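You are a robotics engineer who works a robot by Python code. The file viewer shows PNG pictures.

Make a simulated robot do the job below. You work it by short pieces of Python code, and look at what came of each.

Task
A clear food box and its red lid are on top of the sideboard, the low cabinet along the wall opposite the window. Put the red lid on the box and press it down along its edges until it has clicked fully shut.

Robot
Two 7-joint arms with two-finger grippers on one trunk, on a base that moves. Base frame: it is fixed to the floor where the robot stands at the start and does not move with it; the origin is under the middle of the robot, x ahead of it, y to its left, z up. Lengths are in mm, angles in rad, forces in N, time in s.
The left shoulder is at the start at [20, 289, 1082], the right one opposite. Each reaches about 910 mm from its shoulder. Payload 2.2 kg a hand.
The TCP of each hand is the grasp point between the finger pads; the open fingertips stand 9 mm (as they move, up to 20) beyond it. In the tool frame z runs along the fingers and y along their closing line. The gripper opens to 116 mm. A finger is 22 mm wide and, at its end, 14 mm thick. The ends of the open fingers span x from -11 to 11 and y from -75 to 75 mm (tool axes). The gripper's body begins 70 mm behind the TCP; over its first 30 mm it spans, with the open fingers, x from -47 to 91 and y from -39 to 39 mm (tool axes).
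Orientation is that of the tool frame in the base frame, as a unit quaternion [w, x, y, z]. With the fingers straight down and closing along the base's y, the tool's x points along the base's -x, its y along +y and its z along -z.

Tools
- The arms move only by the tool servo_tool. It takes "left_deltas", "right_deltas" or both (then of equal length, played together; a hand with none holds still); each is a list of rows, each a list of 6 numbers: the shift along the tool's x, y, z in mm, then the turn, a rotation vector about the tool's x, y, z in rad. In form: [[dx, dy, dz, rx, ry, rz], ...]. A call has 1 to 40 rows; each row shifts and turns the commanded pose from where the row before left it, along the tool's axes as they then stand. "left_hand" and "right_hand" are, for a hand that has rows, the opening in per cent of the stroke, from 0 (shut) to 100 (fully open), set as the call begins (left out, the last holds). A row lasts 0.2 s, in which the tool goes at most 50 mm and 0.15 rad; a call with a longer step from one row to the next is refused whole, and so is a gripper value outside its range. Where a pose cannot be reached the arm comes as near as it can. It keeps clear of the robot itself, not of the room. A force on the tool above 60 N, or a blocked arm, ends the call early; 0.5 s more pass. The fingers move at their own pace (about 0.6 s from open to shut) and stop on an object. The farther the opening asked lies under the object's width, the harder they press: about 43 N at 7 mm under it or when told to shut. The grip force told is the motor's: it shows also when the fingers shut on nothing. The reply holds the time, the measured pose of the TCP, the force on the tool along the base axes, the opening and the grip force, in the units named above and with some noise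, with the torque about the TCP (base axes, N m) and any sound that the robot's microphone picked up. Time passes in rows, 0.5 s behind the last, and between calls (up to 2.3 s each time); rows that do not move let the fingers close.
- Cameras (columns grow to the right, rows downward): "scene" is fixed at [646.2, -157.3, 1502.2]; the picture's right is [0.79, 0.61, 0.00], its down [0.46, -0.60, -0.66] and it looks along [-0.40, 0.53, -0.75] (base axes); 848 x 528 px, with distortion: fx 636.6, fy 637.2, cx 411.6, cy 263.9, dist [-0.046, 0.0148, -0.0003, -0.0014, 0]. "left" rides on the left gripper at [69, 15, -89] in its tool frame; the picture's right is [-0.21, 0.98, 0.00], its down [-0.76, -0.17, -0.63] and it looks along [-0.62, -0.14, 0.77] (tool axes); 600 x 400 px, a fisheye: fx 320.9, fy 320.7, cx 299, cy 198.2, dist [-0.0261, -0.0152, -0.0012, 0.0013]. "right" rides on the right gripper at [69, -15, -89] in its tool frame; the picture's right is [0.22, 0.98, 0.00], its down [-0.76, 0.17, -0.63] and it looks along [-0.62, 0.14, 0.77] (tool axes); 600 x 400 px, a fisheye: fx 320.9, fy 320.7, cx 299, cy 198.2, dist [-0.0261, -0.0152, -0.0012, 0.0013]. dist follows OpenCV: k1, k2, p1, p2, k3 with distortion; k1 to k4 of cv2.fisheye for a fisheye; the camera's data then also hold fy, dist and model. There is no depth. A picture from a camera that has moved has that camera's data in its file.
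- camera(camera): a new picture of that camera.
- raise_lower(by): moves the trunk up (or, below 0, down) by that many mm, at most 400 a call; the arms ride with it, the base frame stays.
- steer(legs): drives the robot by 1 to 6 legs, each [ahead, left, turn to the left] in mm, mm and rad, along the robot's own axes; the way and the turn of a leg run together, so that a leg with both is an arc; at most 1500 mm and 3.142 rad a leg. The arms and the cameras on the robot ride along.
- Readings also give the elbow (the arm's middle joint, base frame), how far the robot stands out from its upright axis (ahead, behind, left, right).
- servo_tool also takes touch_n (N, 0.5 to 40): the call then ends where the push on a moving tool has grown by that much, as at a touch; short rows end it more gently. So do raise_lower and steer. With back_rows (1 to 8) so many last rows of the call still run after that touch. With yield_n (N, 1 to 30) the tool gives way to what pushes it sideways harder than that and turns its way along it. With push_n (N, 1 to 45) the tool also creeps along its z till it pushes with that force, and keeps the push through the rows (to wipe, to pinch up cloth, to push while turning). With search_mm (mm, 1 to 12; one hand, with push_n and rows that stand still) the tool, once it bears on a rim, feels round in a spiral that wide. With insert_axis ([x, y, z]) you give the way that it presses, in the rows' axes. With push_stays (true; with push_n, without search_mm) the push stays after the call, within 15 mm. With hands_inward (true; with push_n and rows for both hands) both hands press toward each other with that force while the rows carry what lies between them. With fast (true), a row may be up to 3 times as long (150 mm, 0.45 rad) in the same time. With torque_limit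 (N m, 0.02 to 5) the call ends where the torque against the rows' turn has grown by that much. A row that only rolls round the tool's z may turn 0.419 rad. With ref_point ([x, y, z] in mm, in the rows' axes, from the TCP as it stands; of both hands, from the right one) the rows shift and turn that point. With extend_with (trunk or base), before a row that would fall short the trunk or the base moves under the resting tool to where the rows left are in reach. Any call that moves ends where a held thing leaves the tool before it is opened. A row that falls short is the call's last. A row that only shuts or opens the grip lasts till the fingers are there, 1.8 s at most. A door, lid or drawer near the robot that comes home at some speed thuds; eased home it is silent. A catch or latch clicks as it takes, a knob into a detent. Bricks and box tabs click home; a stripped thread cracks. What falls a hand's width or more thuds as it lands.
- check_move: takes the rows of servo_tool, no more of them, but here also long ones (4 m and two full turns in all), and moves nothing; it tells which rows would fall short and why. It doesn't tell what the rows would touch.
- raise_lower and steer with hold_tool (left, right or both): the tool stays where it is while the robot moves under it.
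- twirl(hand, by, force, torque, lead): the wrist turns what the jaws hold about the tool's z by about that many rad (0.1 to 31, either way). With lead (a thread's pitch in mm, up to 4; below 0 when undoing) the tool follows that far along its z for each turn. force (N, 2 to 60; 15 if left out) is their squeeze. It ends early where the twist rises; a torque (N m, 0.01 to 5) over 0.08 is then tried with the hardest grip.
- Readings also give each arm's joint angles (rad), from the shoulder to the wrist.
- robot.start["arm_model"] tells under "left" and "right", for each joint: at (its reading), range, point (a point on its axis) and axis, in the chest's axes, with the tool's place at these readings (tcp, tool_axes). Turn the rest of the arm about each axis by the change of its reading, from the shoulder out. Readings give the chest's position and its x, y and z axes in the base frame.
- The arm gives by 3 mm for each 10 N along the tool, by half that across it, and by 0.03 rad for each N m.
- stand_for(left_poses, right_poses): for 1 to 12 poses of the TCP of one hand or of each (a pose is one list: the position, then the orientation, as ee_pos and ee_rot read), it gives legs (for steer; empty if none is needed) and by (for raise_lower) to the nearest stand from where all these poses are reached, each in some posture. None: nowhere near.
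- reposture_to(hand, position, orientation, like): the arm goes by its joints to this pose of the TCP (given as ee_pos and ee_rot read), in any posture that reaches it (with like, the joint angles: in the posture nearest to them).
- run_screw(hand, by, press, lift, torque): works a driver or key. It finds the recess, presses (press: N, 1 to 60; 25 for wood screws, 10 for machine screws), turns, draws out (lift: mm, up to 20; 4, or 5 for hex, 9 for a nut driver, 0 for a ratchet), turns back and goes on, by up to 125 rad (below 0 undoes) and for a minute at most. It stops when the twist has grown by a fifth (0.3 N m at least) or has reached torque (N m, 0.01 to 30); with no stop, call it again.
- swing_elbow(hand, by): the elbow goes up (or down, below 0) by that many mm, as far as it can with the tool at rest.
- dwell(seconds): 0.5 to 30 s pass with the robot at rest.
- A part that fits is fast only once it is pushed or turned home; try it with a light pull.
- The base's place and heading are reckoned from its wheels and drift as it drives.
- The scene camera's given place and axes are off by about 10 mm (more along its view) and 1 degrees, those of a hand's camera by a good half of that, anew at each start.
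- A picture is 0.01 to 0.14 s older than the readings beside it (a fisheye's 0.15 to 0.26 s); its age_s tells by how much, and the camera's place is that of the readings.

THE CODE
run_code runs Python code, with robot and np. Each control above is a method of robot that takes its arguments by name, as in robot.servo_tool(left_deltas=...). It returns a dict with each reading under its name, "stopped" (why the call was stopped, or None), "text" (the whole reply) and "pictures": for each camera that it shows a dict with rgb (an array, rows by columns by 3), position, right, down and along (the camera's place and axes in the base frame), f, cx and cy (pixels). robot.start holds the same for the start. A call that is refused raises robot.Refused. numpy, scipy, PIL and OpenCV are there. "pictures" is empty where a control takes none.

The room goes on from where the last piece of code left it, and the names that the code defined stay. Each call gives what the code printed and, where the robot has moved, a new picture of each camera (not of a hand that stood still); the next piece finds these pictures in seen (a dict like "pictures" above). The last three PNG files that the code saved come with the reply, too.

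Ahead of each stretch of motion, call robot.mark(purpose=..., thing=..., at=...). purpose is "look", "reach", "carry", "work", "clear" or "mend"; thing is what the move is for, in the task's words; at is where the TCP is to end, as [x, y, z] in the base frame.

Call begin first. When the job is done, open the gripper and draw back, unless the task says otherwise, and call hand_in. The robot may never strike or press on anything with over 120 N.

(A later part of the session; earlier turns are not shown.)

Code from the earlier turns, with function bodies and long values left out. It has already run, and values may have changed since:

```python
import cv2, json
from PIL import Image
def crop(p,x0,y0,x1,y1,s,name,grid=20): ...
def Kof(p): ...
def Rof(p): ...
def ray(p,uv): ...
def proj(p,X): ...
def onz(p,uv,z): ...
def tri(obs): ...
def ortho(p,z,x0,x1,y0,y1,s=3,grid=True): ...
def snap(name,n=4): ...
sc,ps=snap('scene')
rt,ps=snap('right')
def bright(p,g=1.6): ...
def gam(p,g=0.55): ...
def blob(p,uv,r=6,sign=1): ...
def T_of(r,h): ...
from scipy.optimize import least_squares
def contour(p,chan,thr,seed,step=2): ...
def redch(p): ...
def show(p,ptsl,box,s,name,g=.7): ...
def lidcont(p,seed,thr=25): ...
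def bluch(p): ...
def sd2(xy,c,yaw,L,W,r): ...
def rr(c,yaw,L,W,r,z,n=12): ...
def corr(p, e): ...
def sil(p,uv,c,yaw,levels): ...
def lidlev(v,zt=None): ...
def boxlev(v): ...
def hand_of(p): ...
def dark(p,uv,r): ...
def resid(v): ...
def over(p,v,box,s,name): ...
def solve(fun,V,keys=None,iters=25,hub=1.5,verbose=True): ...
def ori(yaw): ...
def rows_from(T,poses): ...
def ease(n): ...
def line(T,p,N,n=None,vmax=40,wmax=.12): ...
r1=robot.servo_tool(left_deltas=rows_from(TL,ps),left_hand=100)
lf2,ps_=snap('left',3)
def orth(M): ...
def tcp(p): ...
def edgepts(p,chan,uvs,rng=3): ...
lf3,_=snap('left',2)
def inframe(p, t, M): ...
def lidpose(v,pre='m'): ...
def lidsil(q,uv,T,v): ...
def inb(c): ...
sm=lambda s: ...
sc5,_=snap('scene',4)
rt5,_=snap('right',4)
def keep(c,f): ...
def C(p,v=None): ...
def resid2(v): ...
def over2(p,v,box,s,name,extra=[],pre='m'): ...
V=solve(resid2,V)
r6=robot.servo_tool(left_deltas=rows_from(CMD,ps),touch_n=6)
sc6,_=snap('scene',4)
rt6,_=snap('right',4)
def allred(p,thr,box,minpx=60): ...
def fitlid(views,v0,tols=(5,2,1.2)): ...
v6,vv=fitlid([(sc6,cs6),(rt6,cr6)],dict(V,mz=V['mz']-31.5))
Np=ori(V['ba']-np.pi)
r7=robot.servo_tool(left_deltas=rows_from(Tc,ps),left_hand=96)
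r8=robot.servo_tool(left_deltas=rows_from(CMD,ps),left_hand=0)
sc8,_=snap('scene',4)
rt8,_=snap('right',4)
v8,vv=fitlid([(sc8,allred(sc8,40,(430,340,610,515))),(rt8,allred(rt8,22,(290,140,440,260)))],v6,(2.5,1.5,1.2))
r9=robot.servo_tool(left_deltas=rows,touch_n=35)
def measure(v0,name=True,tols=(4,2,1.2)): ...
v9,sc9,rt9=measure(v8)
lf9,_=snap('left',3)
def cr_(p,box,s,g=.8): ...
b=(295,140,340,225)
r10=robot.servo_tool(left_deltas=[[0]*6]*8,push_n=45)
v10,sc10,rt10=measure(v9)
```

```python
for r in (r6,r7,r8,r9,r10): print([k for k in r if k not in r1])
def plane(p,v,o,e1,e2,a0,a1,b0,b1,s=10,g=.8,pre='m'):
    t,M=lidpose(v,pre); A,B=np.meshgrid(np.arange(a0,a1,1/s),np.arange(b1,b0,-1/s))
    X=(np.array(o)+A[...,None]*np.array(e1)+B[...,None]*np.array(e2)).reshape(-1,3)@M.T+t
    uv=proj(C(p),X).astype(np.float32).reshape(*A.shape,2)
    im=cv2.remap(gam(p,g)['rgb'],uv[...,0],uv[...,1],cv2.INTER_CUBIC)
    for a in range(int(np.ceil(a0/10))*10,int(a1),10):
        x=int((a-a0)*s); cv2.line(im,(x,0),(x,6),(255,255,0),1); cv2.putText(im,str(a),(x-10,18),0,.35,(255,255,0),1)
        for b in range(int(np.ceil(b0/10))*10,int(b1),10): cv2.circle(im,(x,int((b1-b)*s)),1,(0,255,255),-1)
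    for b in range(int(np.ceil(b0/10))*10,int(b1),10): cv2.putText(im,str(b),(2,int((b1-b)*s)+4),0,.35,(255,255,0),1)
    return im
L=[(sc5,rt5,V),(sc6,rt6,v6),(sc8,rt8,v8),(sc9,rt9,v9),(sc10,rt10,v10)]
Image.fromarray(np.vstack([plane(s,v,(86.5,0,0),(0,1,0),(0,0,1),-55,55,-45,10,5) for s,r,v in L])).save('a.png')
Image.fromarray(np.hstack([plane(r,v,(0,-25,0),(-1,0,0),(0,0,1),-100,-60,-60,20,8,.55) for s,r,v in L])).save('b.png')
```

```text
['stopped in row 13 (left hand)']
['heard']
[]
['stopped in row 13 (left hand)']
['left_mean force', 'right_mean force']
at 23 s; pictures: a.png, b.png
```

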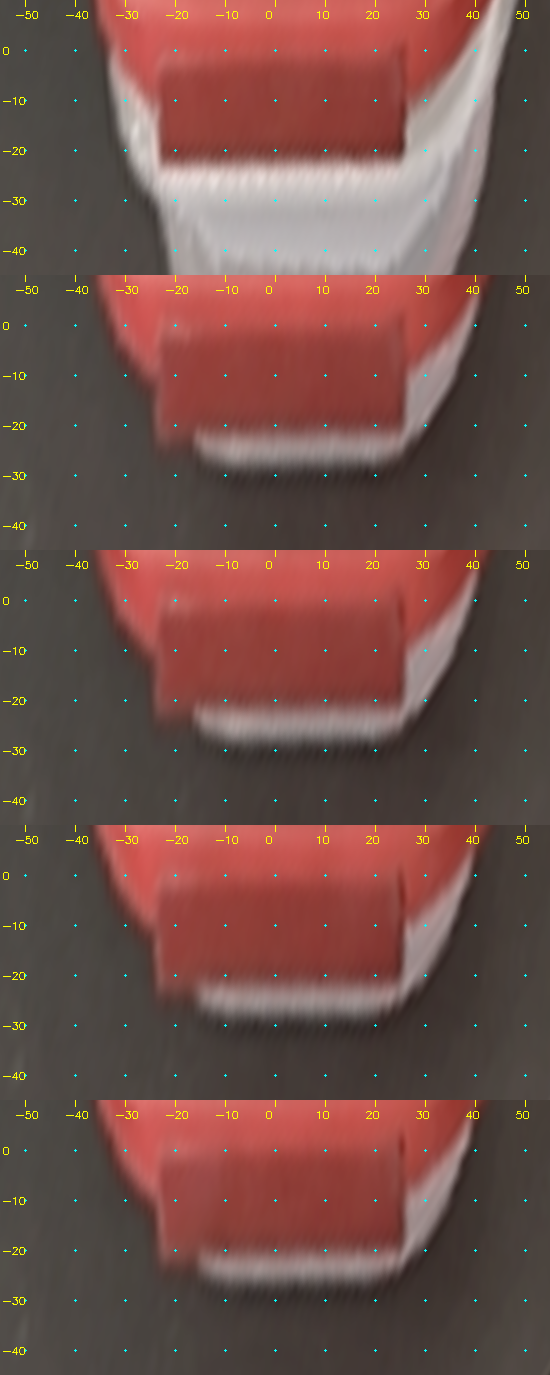

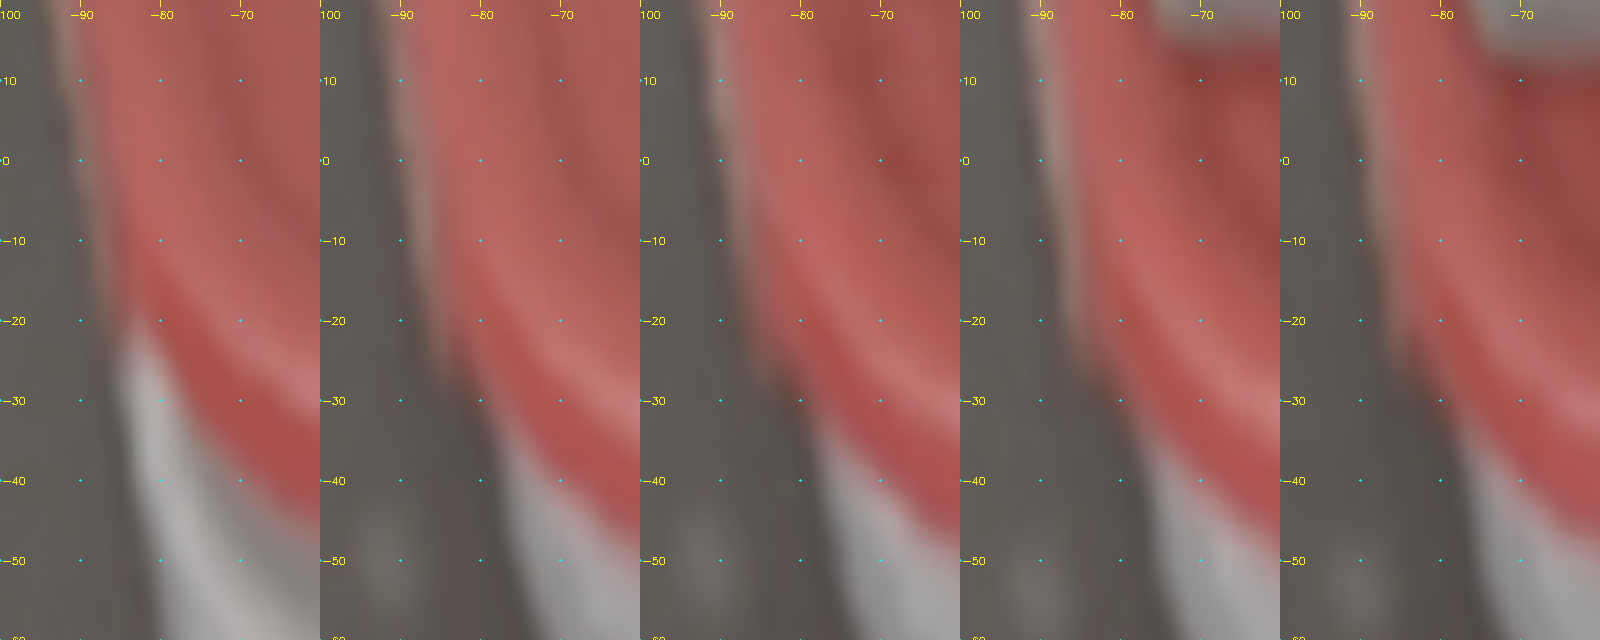

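```python
print(r7['text']); print(r6['text'][-300:])
```

```text
time: 16.8
left_ee_pos: [530.0, 182.4, 895.6]
left_ee_rot: [0.003, 0.689, 0.725, 0.002]
left_ft_force: [0.5, 0.5, -0.3]
left_moment: [0.0, 0.01, 0.04]
left_finger_gap: 109.9
left_gripper_force: 0.0
left_joint angles: [2.41, -0.065, 0.229, 1.672, -0.161, -0.738, -1.19]
left_elbow: [283.5, 260.4, 1332.2]
right_ee_pos: [326.5, 33.8, 1140.5]
right_ee_rot: [-0.001, 0.0, 1.0, -0.002]
right_ft_force: [-0.6, 0.3, 0.9]
right_moment: [0.02, -0.03, 0.0]
right_finger_gap: 114.4
right_gripper_force: 0.0
right_joint angles: [2.332, 0.122, 1.534, 1.672, 2.327, 1.559, -1.611]
right_elbow: [282.8, -304.1, 1331.9]
left joints allow a turn about the tool's z of: [2.443, -1.222]
trunk travel left (down, up): [-226.0, 264.0]
robot x, y, heading: [-2.6, -0.7, 0.003]
stands out: [603.0, 274.0, 350.0, 363.0]
chest position: [4.5, 0.2, 1081.4]
chest axes: [[1.0, 0.0, -0.0042], [0.0, 1.0, -0.0006], [0.0042, 0.0006, 1.0]]
heard: snap
5.0, 274.0, 351.0, 363.0]
chest position: [4.0, 0.1, 1081.4]
chest axes: [[1.0, 0.0, -0.0037], [0.0, 1.0, -0.0006], [0.0037, 0.0006, 1.0]]
stopped in row 13 (left hand): the force on the tool changed by as much as was asked; the commanded pose now lies on the row's line, as far along as the tool got
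at 23 s; pictures: none, as the robot has not moved
```

```python
axl=np.array([np.cos(1.634),np.sin(1.634),0]); cl_=np.array([531.,179.5,0])
pB=cl_+68*axl+[-1,0,0]
Tc=(np.array([535.5,119.8,883.5]),Np)
robot.mark(purpose='reach',thing='edge of the red lid',at=[float(pB[0]),float(pB[1]),885.])
n=10; ps=[]
for i in range(1,n+1):
    s=sm((i-2)/(n-2)); z=883.5+27*sm(i/3)-11*sm((i-6)/4)
    ps.append((np.r_[Tc[0][:2]+(pB[:2]-Tc[0][:2])*s,z],Np))
r11=robot.servo_tool(left_deltas=rows_from(Tc,ps)); print(r11['text'])
v11,sc11,rt11=measure(v9)
```

```text
time: 25.6
left_ee_pos: [525.1, 246.7, 883.1]
left_ee_rot: [0.006, 0.688, 0.726, 0.002]
left_ft_force: [0.4, -3.6, 13.5]
left_moment: [-0.1, -0.01, 0.0]
left_finger_gap: 0.0
left_gripper_force: 36.6
left_joint angles: [2.403, 0.056, 0.164, 1.731, -0.237, -0.684, -1.248]
left_elbow: [286.0, 303.8, 1331.0]
right_ee_pos: [325.4, 33.2, 1140.7]
right_ee_rot: [-0.001, 0.0, 1.0, -0.001]
right_ft_force: [0.4, 0.3, -0.6]
right_moment: [-0.01, -0.03, -0.02]
right_finger_gap: 114.4
right_gripper_force: 0.0
right_joint angles: [2.332, 0.122, 1.532, 1.672, 2.327, 1.559, -1.613]
right_elbow: [285.6, -301.2, 1333.2]
left joints allow a turn about the tool's z of: [2.269, -1.92]
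trunk travel left (down, up): [-226.0, 264.0]
robot x, y, heading: [-2.6, -0.8, 0.003]
stands out: [578.0, 274.0, 359.0, 364.0]
chest position: [1.5, -0.1, 1081.4]
chest axes: [[1.0, -0.0001, -0.0026], [0.0001, 1.0, 0.0005], [0.0026, -0.0005, 1.0]]
right cam marks off by [[-0.0, 0.61], [0.26, 0.65], [0.38, 0.23]]
4 {'h': 0.59}
mx=529.8±0.1  my=187.5±0.6  mz=868.8±0.1  mra=-0.0150±0.0030  mpa=-0.0015±0.0038  mya=-1.5062±0.0018
lid-box [0.94 5.91 9.25] yaw 0.0129
-y end 9.37; +y end 9.13; +x side 8.57; -x side 9.92;
at 26 s; pictures: scene, left, a.png, b.png
```

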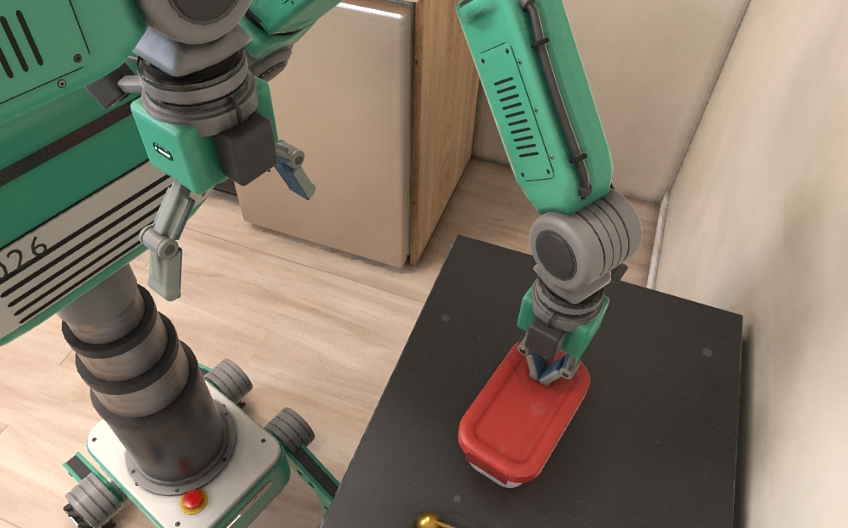

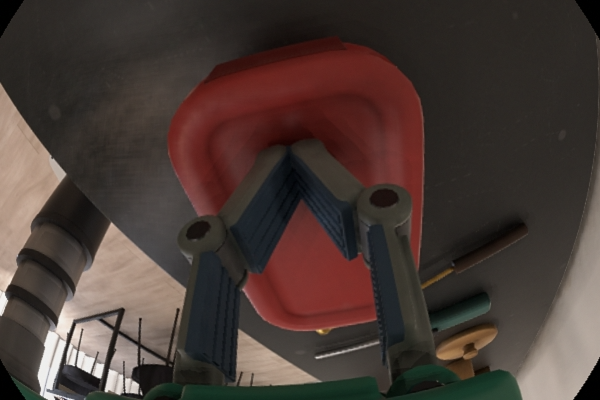

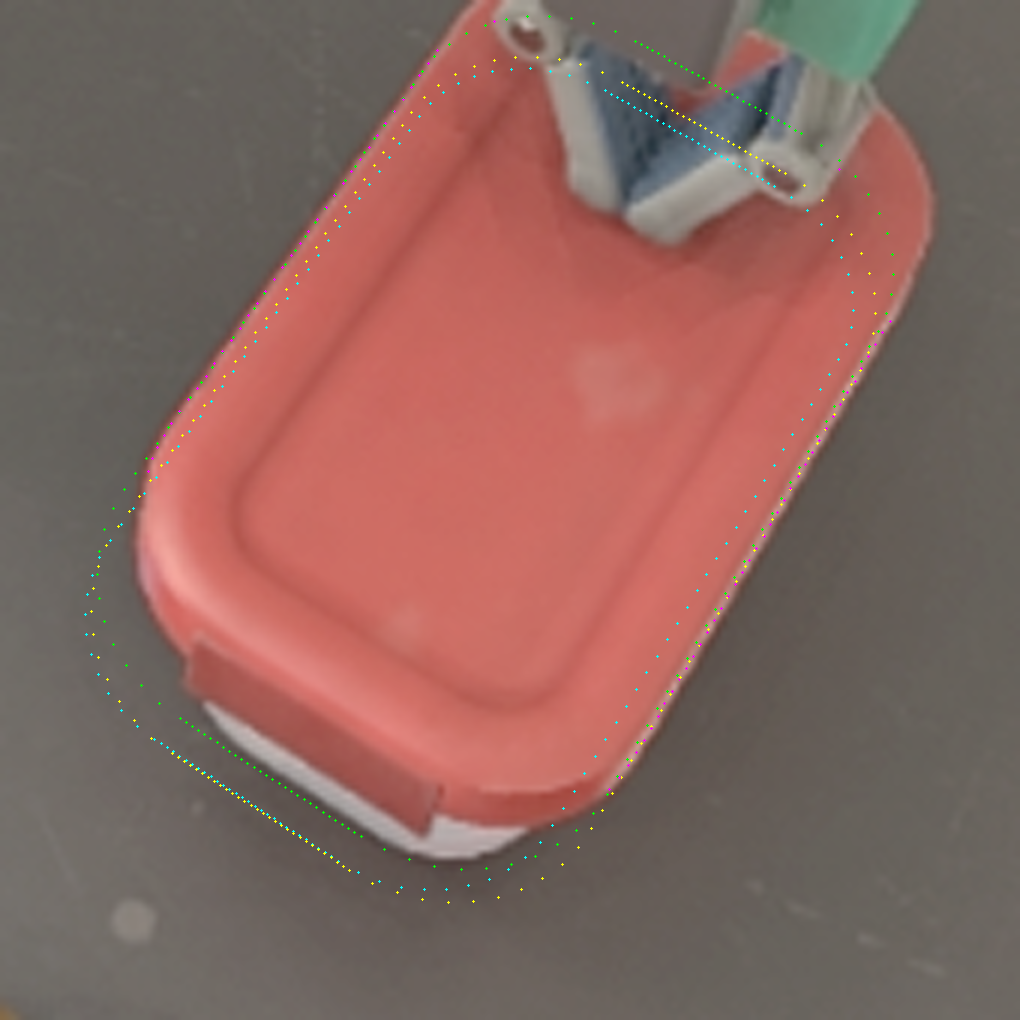

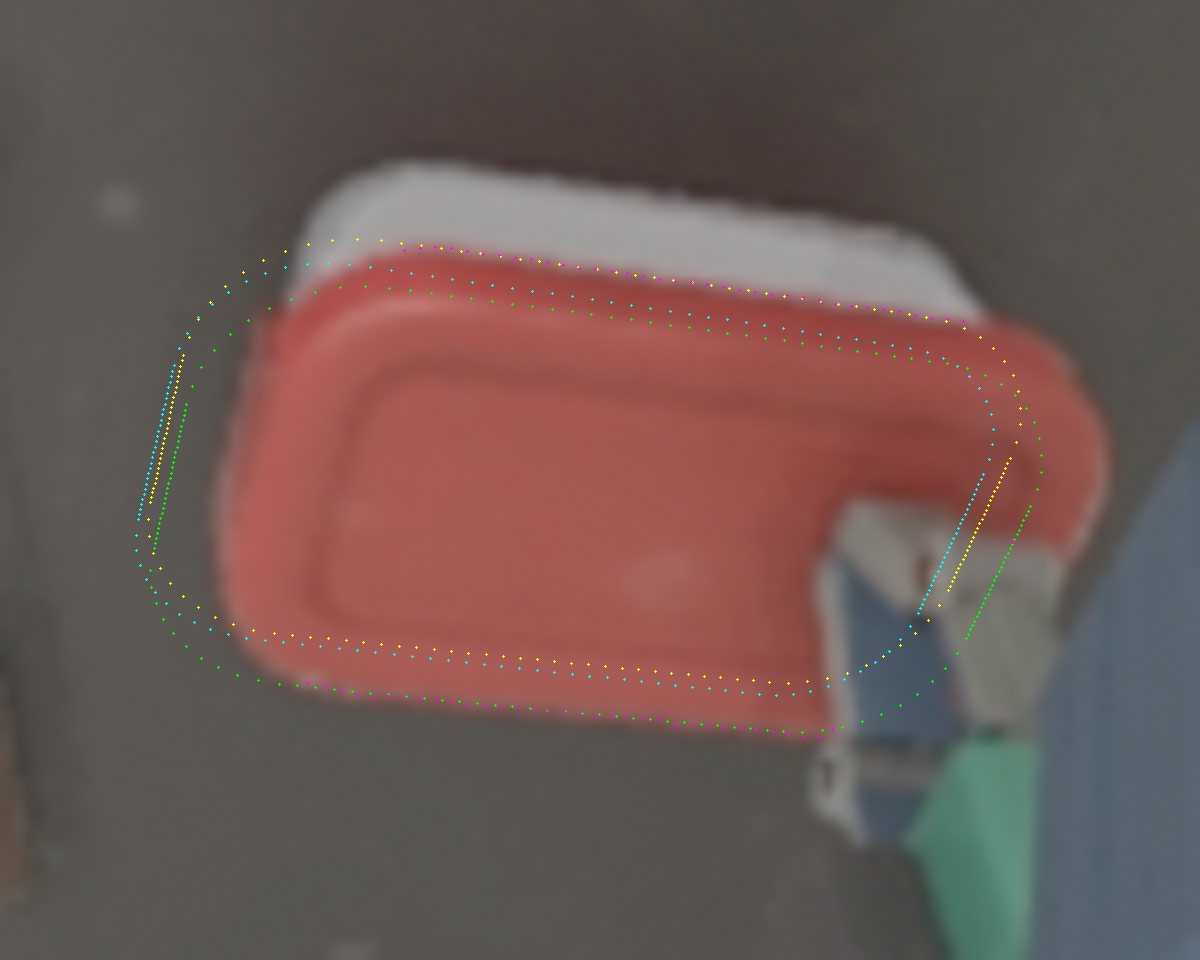

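```python
lf11,_=snap('left',4)
def reg_right(r):
    # register a right-hand picture against the table marks and edges seen in the first one
    g0=rt['rgb'].astype(np.float32).mean(2); g1=r['rgb'].astype(np.float32).mean(2)
    pts=[(304,159),(198,117),(333,253),(445,101),(275,158),(200,135),(213,190),(230,235),(163,230),(288,240),(520,86),(266,62),(141,85)]
    p0=np.array(pts,np.float32).reshape(-1,1,2)
    g1*=g0[100:260,180:300].mean()/g1[100:260,180:300].mean()
    p1,st,er=cv2.calcOpticalFlowPyrLK(np.clip(g0*2,0,255).astype(np.uint8),np.clip(g1*2,0,255).astype(np.uint8),p0,None,winSize=(15,15),maxLevel=1)
    X=onz(C(rt),p0.reshape(-1,2),V['tz']+3); ok=st.ravel()==1; ok[3]=False
    q=dict(r); q.pop('off',None); base=C(q)
    f=lambda e:np.r_[((proj(corr(base,e),X)-p1.reshape(-1,2))[ok]/.15).ravel(),e[:3]/.7,e[3:]/.003]
    s=least_squares(f,np.zeros(6),loss='soft_l1',x_scale=[1,1,1,.003,.003,.003])
    q2=corr(q,s.x); print('right reg',s.x,np.abs(s.fun[:-6]).mean()*.15); return q2
def fitbox(views,v0):
    v=dict(v0)
    for tol in (3,1.5,1):
        vv=[(p,c[abs(sil(C(p,v),c,(v['bx'],v['by']),v['ba'],boxlev(v)))<tol]) for p,c in views]
        v=solve(lambda v:{'b':np.concatenate([sil(C(p,v),c,(v['bx'],v['by']),v['ba'],boxlev(v))/.4 for p,c in vv])},v,['bx','by','ba'],verbose=tol==1)
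    return v,vv
out={}
for nm,s,r,v0 in (('6',sc6,rt6,v6),('8',sc8,rt8,v8),('9',sc9,rt9,v9),('10',sc10,rt10,v10),('11',sc11,rt11,dict(v11,mx=528.8,my=202))):
    print('---',nm); r=reg_right(r)
    v,vv=fitlid([(s,allred(s,40,(430,320,620,515))),(r,allred(r,22,(290,140,440,260)))],v0,(4,2,1.2)); out[nm]=(s,r,v,vv)
s,r,v11,vv=out['11']
over2(s,v11,(435,330,605,500),6,'a.png',[vv[0][1]]); over2(r,v11,(290,135,440,255),8,'b.png',[vv[1][1]])
crop(gam(lf11,.55),150,20,450,230,5,'c.png')
```

```text
--- 6
right reg [ 0.206  0.11   0.025 -0.    -0.     0.   ] 0.36034606990521334
2 {'h': 0.55}
mx=529.2±0.1  my=181.1±0.1  mz=869.4±0.1  mra=-0.0136±0.0031  mpa=0.0010±0.0022  mya=-1.5215±0.0016
lid-box [ 0.4  -0.46  9.8 ] yaw -0.0023
-y end 9.72; +y end 9.88; +x side 9.19; -x side 10.41; 
--- 8
right reg [ 0.878  0.034  0.303  0.001 -0.001  0.002] 3.3019088944647814
1 {'h': 0.52}
mx=529.2±0.1  my=181.2±0.1  mz=869.4±0.1  mra=-0.0157±0.0029  mpa=0.0004±0.0020  mya=-1.5189±0.0014
lid-box [ 0.37 -0.4   9.78] yaw 0.0003
-y end 9.75; +y end 9.81; +x side 9.07; -x side 10.48; 
--- 9
right reg [-0.315 -0.882 -0.054 -0.002  0.001  0.003] 2.7083653657225075
2 {'h': 0.61}
mx=530.7±0.1  my=180.4±0.1  mz=870.2±0.1  mra=-0.0084±0.0030  mpa=0.0115±0.0021  mya=-1.5062±0.0014
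lid-box [ 1.91 -1.18 10.61] yaw 0.0129
-y end 9.68; +y end 11.53; +x side 10.23; -x side 10.98; 
--- 10
right reg [ 0.397 -0.17  -0.247  0.     0.001  0.001] 2.8986913935471796
2 {'h': 0.59}
mx=530.8±0.1  my=179.9±0.1  mz=869.9±0.1  mra=-0.0199±0.0030  mpa=0.0135±0.0022  mya=-1.5069±0.0014
lid-box [ 2.01 -1.7  10.29] yaw 0.0122
-y end 9.21; +y end 11.36; +x side 9.39; -x side 11.18; 
--- 11
right reg [ 0.553  0.064  0.07  -0.002 -0.     0.001] 0.17747472675385842
4 {'h': 0.67}
mx=528.9±0.1  my=202.4±0.1  mz=869.8±0.1  mra=-0.0110±0.0027  mpa=-0.0018±0.0023  mya=-1.5069±0.0013
lid-box [ 0.09 20.84 10.25] yaw 0.0122
-y end 10.4; +y end 10.1; +x side 9.75; -x side 10.75;
at 26 s; pictures: a.png, b.png, c.png
```

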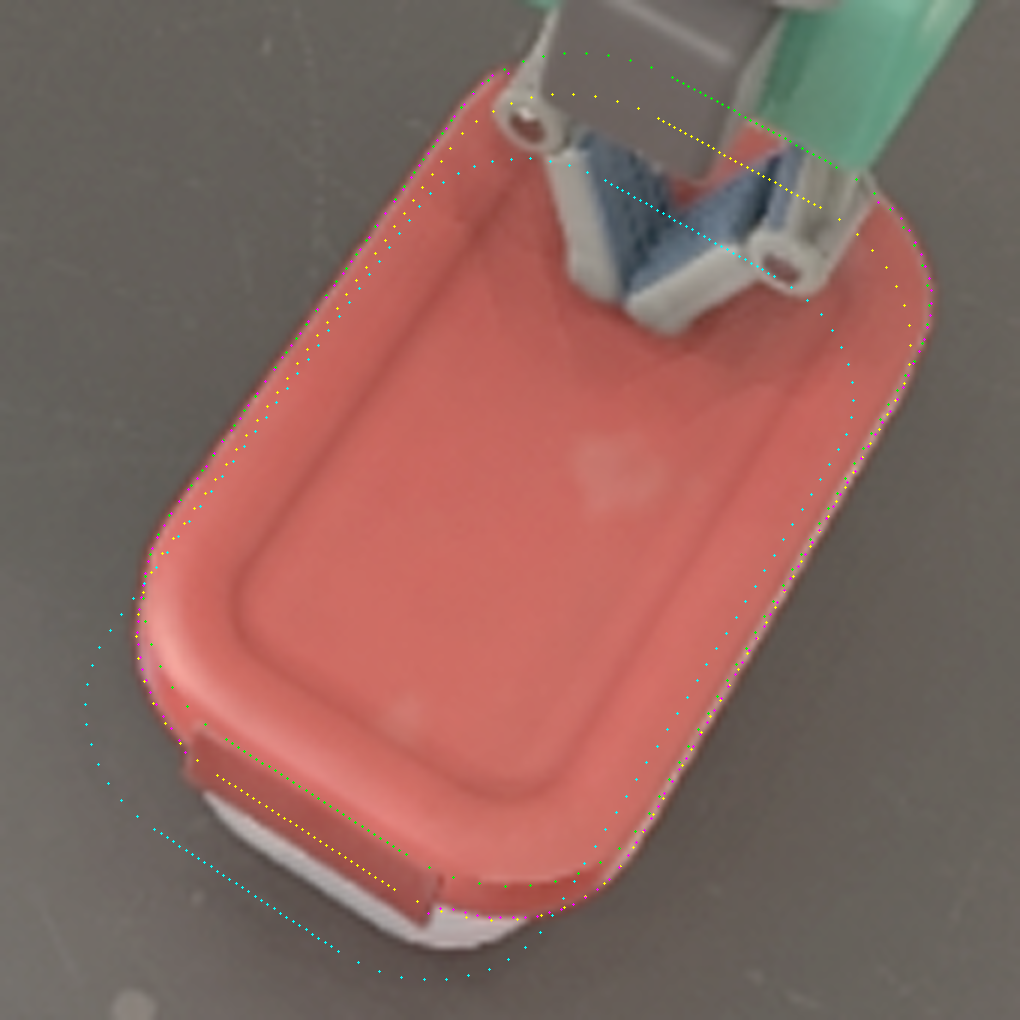

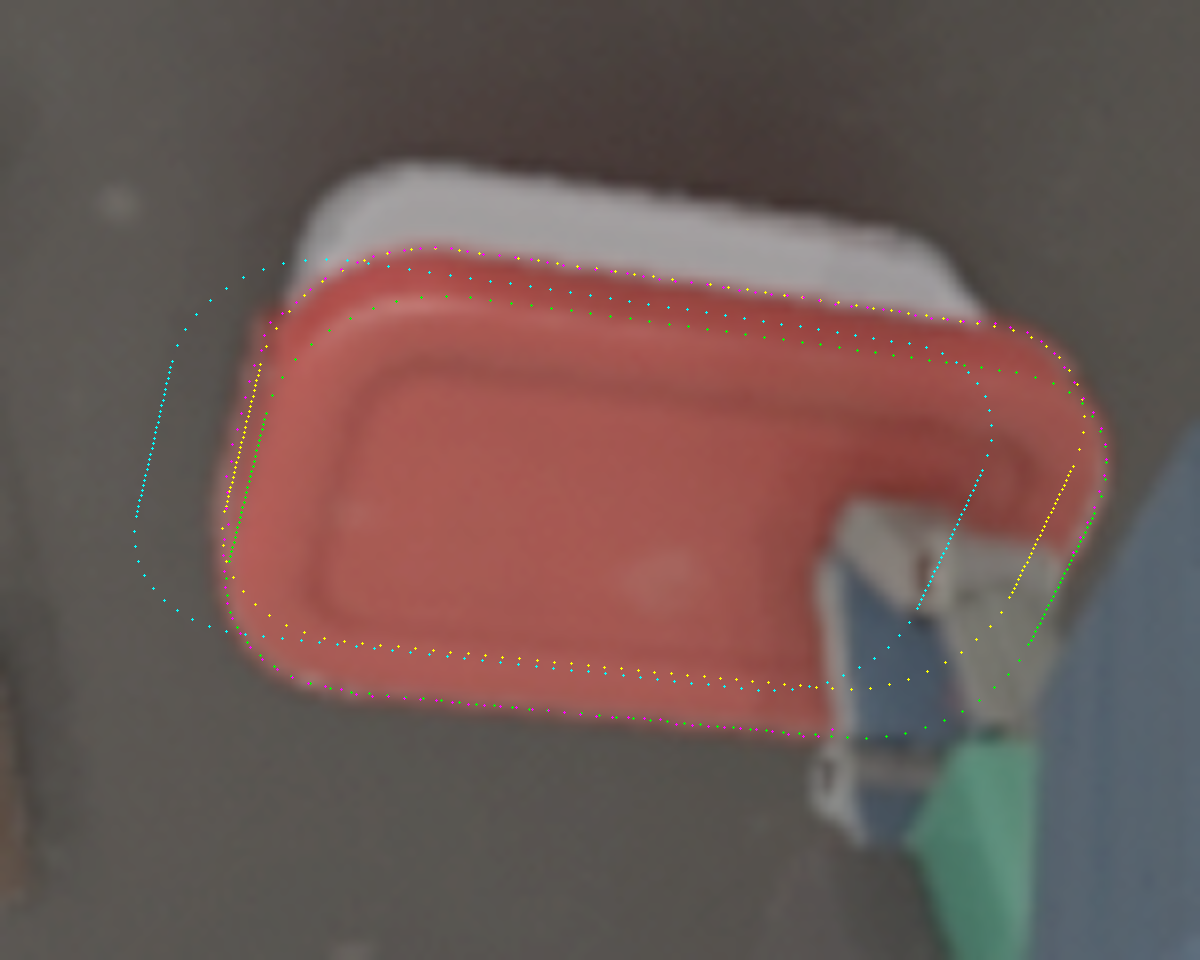

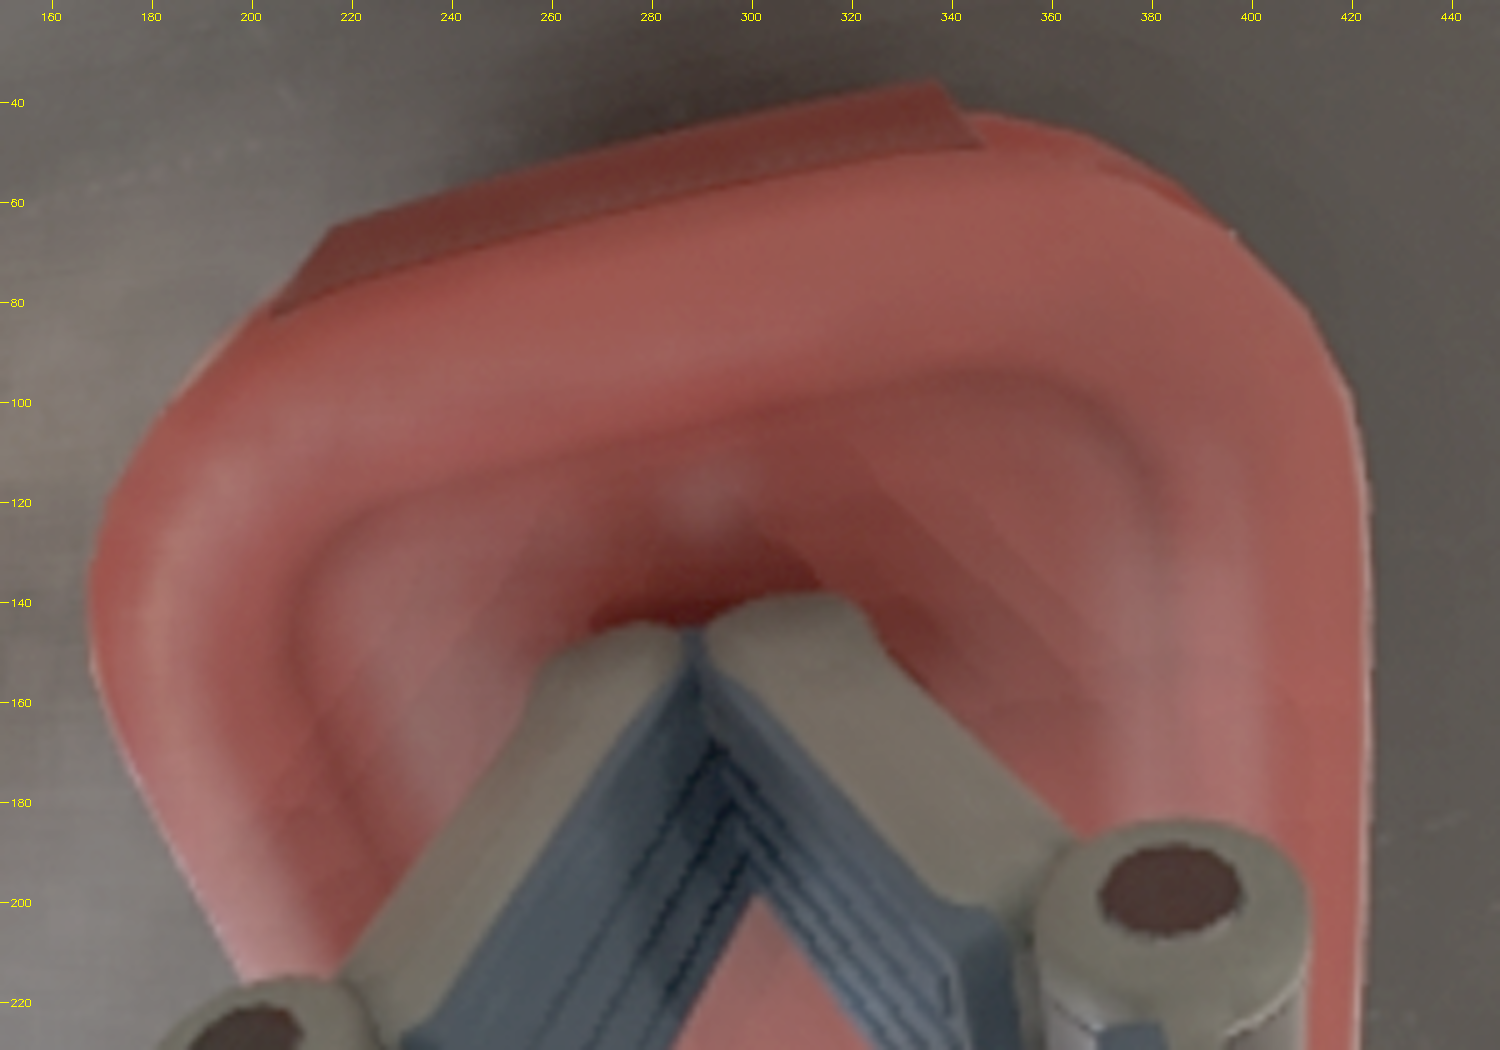

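```python
def tabfit(p,v,tops,bots,end=-1):
    t,M=lidpose(v); q=C(p)
    for nm,uv in (('top',tops),('bottom',bots)):
        f=lambda x:(proj(q,np.array([[end*x[0],x[2]-24.5,x[1]],[end*x[0],x[2]+24.5,x[1]]])@M.T+t)-uv).ravel()
        s=least_squares(f,[85,-10,0]); print(nm,s.x,s.fun)
cl11=lidcont(lf11,(280,80),14); cl11=inb(cl11)
vL,vv=fitlid([(lf11,keep(cl11,lambda u,v:(u<198 and v<210) or (u>352 and v<180) or v>300))],v11,(8,3,1.5))
tabfit(lf11,vL,[(204,83),(346,49)],[(216,64.5),(337.5,35.5)])
cl_=np.array([528.9,202.4,0]); pB=cl_+67*axl+[-1,0,0]
Tc=(np.array([525.1,247.0,878.5]),Np)   # aim lies about 5 mm under the reading at 13 N
robot.mark(purpose='reach',thing='edge of the red lid',at=[float(pB[0]),float(pB[1]),885.])
ps=[(np.r_[Tc[0][:2]+(pB[:2]-Tc[0][:2])*s,z],Np) for s,z in ((0,887),(0.05,896),(.5,899),(.95,897),(1,893))]
r12=robot.servo_tool(left_deltas=rows_from(Tc,ps)); print(r12['text'])
assert np.linalg.norm(r12['left_ft_force'])<3
robot.mark(purpose='work',thing='edge of the red lid',at=[float(pB[0]),float(pB[1]),881.])
r13=robot.servo_tool(left_deltas=[[0]*6]*9,push_n=45); print(r13['text'])
```

```text
0 {'h': 0.58}
mx=529.9±0.1  my=204.0±0.1  mz=870.5±0.2  mra=0.0002±0.0030  mpa=-0.0013±0.0048  mya=-1.5073±0.0024
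lid-box [ 1.12 22.41 10.94] yaw 0.0119
-y end 11.04; +y end 10.84; +x side 10.95; -x side 10.93; 
top [84.024 -5.036  0.06 ] [ 0.046  0.145 -0.024 -0.142]
bottom [ 84.95  -25.653   0.281] [ 0.037  0.119 -0.02  -0.118]
time: 27.0
left_ee_pos: [520.9, 273.6, 891.3]
left_ee_rot: [0.001, 0.688, 0.726, 0.002]
left_ft_force: [0.2, -0.1, 0.7]
left_moment: [0.0, 0.02, -0.04]
left_finger_gap: 0.0
left_gripper_force: 31.2
left_joint angles: [2.431, 0.099, 0.138, 1.749, -0.26, -0.702, -1.278]
left_elbow: [277.5, 318.9, 1337.0]
right_ee_pos: [325.9, 34.6, 1140.4]
right_ee_rot: [-0.001, 0.0, 1.0, -0.002]
right_ft_force: [0.9, 0.1, -0.2]
right_moment: [0.0, 0.01, -0.02]
right_finger_gap: 114.4
right_gripper_force: 0.1
right_joint angles: [2.332, 0.122, 1.534, 1.674, 2.327, 1.559, -1.611]
right_elbow: [285.6, -301.2, 1333.2]
left joints allow a turn about the tool's z of: [2.269, -2.094]
trunk travel left (down, up): [-226.0, 264.0]
robot x, y, heading: [-2.6, -0.7, 0.003]
stands out: [575.0, 274.0, 380.0, 362.0]
chest position: [3.0, 0.6, 1080.7]
chest axes: [[1.0, 0.0, -0.0041], [0.0, 1.0, -0.0013], [0.0041, 0.0013, 1.0]]
time: 28.9
left_ee_pos: [521.5, 272.4, 887.9]
left_ee_rot: [0.0, 0.688, 0.726, 0.01]
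left_ft_force: [-8.6, 5.3, 45.3]
left_mean force: [-5.29, 4.3, 32.33]
left_moment: [0.41, 0.19, 0.0]
left_finger_gap: 0.0
left_gripper_force: 37.0
left_joint angles: [2.409, 0.089, 0.133, 1.73, -0.267, -0.696, -1.271]
left_elbow: [287.0, 317.9, 1332.8]
right_ee_pos: [321.5, 32.1, 1141.3]
right_ee_rot: [0.0, 0.0, 1.0, -0.001]
right_ft_force: [0.8, -0.2, -0.7]
right_mean force: [-0.09, 0.16, 0.17]
right_moment: [-0.05, 0.0, 0.0]
right_finger_gap: 114.4
right_gripper_force: 0.1
right_joint angles: [2.327, 0.12, 1.531, 1.665, 2.323, 1.56, -1.618]
right_elbow: [288.7, -299.0, 1334.5]
left joints allow a turn about the tool's z of: [2.269, -2.269]
trunk travel left (down, up): [-226.0, 264.0]
robot x, y, heading: [-2.7, -0.6, 0.003]
stands out: [574.0, 274.0, 373.0, 364.0]
chest position: [-2.4, -1.1, 1081.6]
chest axes: [[1.0, 0.0, 0.002], [0.0, 1.0, 0.0005], [-0.002, -0.0005, 1.0]]
at 29 s; pictures: scene, left
```

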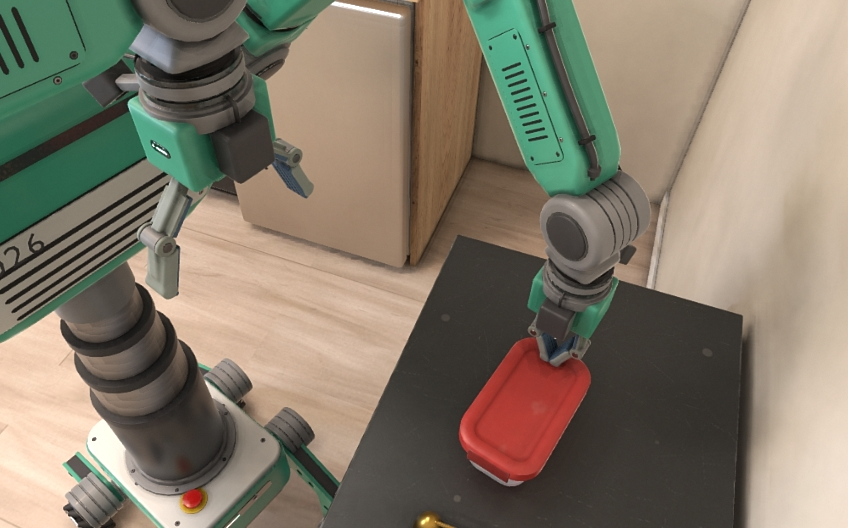

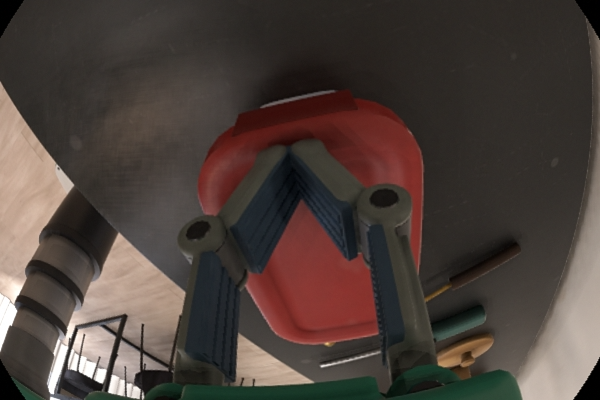

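```python
sc13,_=snap('scene',4); rt13,_=snap('right',4); lf13,_=snap('left',4)
def reg_right(r):
    g0=rt['rgb'].astype(np.float32).mean(2); g1=r['rgb'].astype(np.float32).mean(2)
    pts=[(304,159),(198,117),(275,158),(200,135),(213,190),(230,235),(163,230),(288,240),(520,86),(266,62),(141,85),(333,253)]
    p0=np.array(pts,np.float32).reshape(-1,1,2)
    g1*=g0[100:260,180:260].mean()/g1[100:260,180:260].mean()
    p1,st,er=cv2.calcOpticalFlowPyrLK(np.clip(g0*2,0,255).astype(np.uint8),np.clip(g1*2,0,255).astype(np.uint8),p0,None,winSize=(15,15),maxLevel=1)
    X=onz(C(rt),p0.reshape(-1,2),V['tz']+3); q=dict(r); q.pop('off',None); base=C(q)
    ok=(st.ravel()==1)&(np.linalg.norm(proj(base,X)-p1.reshape(-1,2),axis=1)<1.6)
    f=lambda e:np.r_[((proj(corr(base,e),X)-p1.reshape(-1,2))[ok]/.15).ravel(),e[:3]/.7,e[3:]/.003]
    s=least_squares(f,np.zeros(6),loss='soft_l1',x_scale=[1,1,1,.003,.003,.003])
    print('right reg',ok.sum(),s.x,np.abs(s.fun[:-6]).mean()*.15); return corr(q,s.x)
rt13=reg_right(rt13)
v13,vv=fitlid([(sc13,allred(sc13,40,(430,320,620,515))),(rt13,allred(rt13,22,(290,140,440,260)))],v11,(4,2,1.2))
b=(450,325,605,495)
Image.fromarray(np.hstack([cr_(sc11,b,6,.7),cr_(sc13,b,6,.7)])).save('a.png')
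b=(310,145,440,240)
Image.fromarray(np.vstack([cr_(rt11,b,8,.55),cr_(rt13,b,8,.55)])).save('b.png')
crop(gam(lf13,.55),170,60,450,230,6,'c.png')
```

```text
right reg 12 [-0.238 -0.318 -0.414  0.001  0.     0.001] 0.18345921587202993
2 {'h': 0.58}
mx=528.7±0.1  my=205.0±0.1  mz=870.0±0.1  mra=-0.0179±0.0025  mpa=-0.0121±0.0018  mya=-1.5046±0.0012
lid-box [-0.15 23.4  10.43] yaw 0.0145
-y end 11.41; +y end 9.46; +x side 9.63; -x side 11.24;
at 29 s; pictures: a.png, b.png, c.png
```

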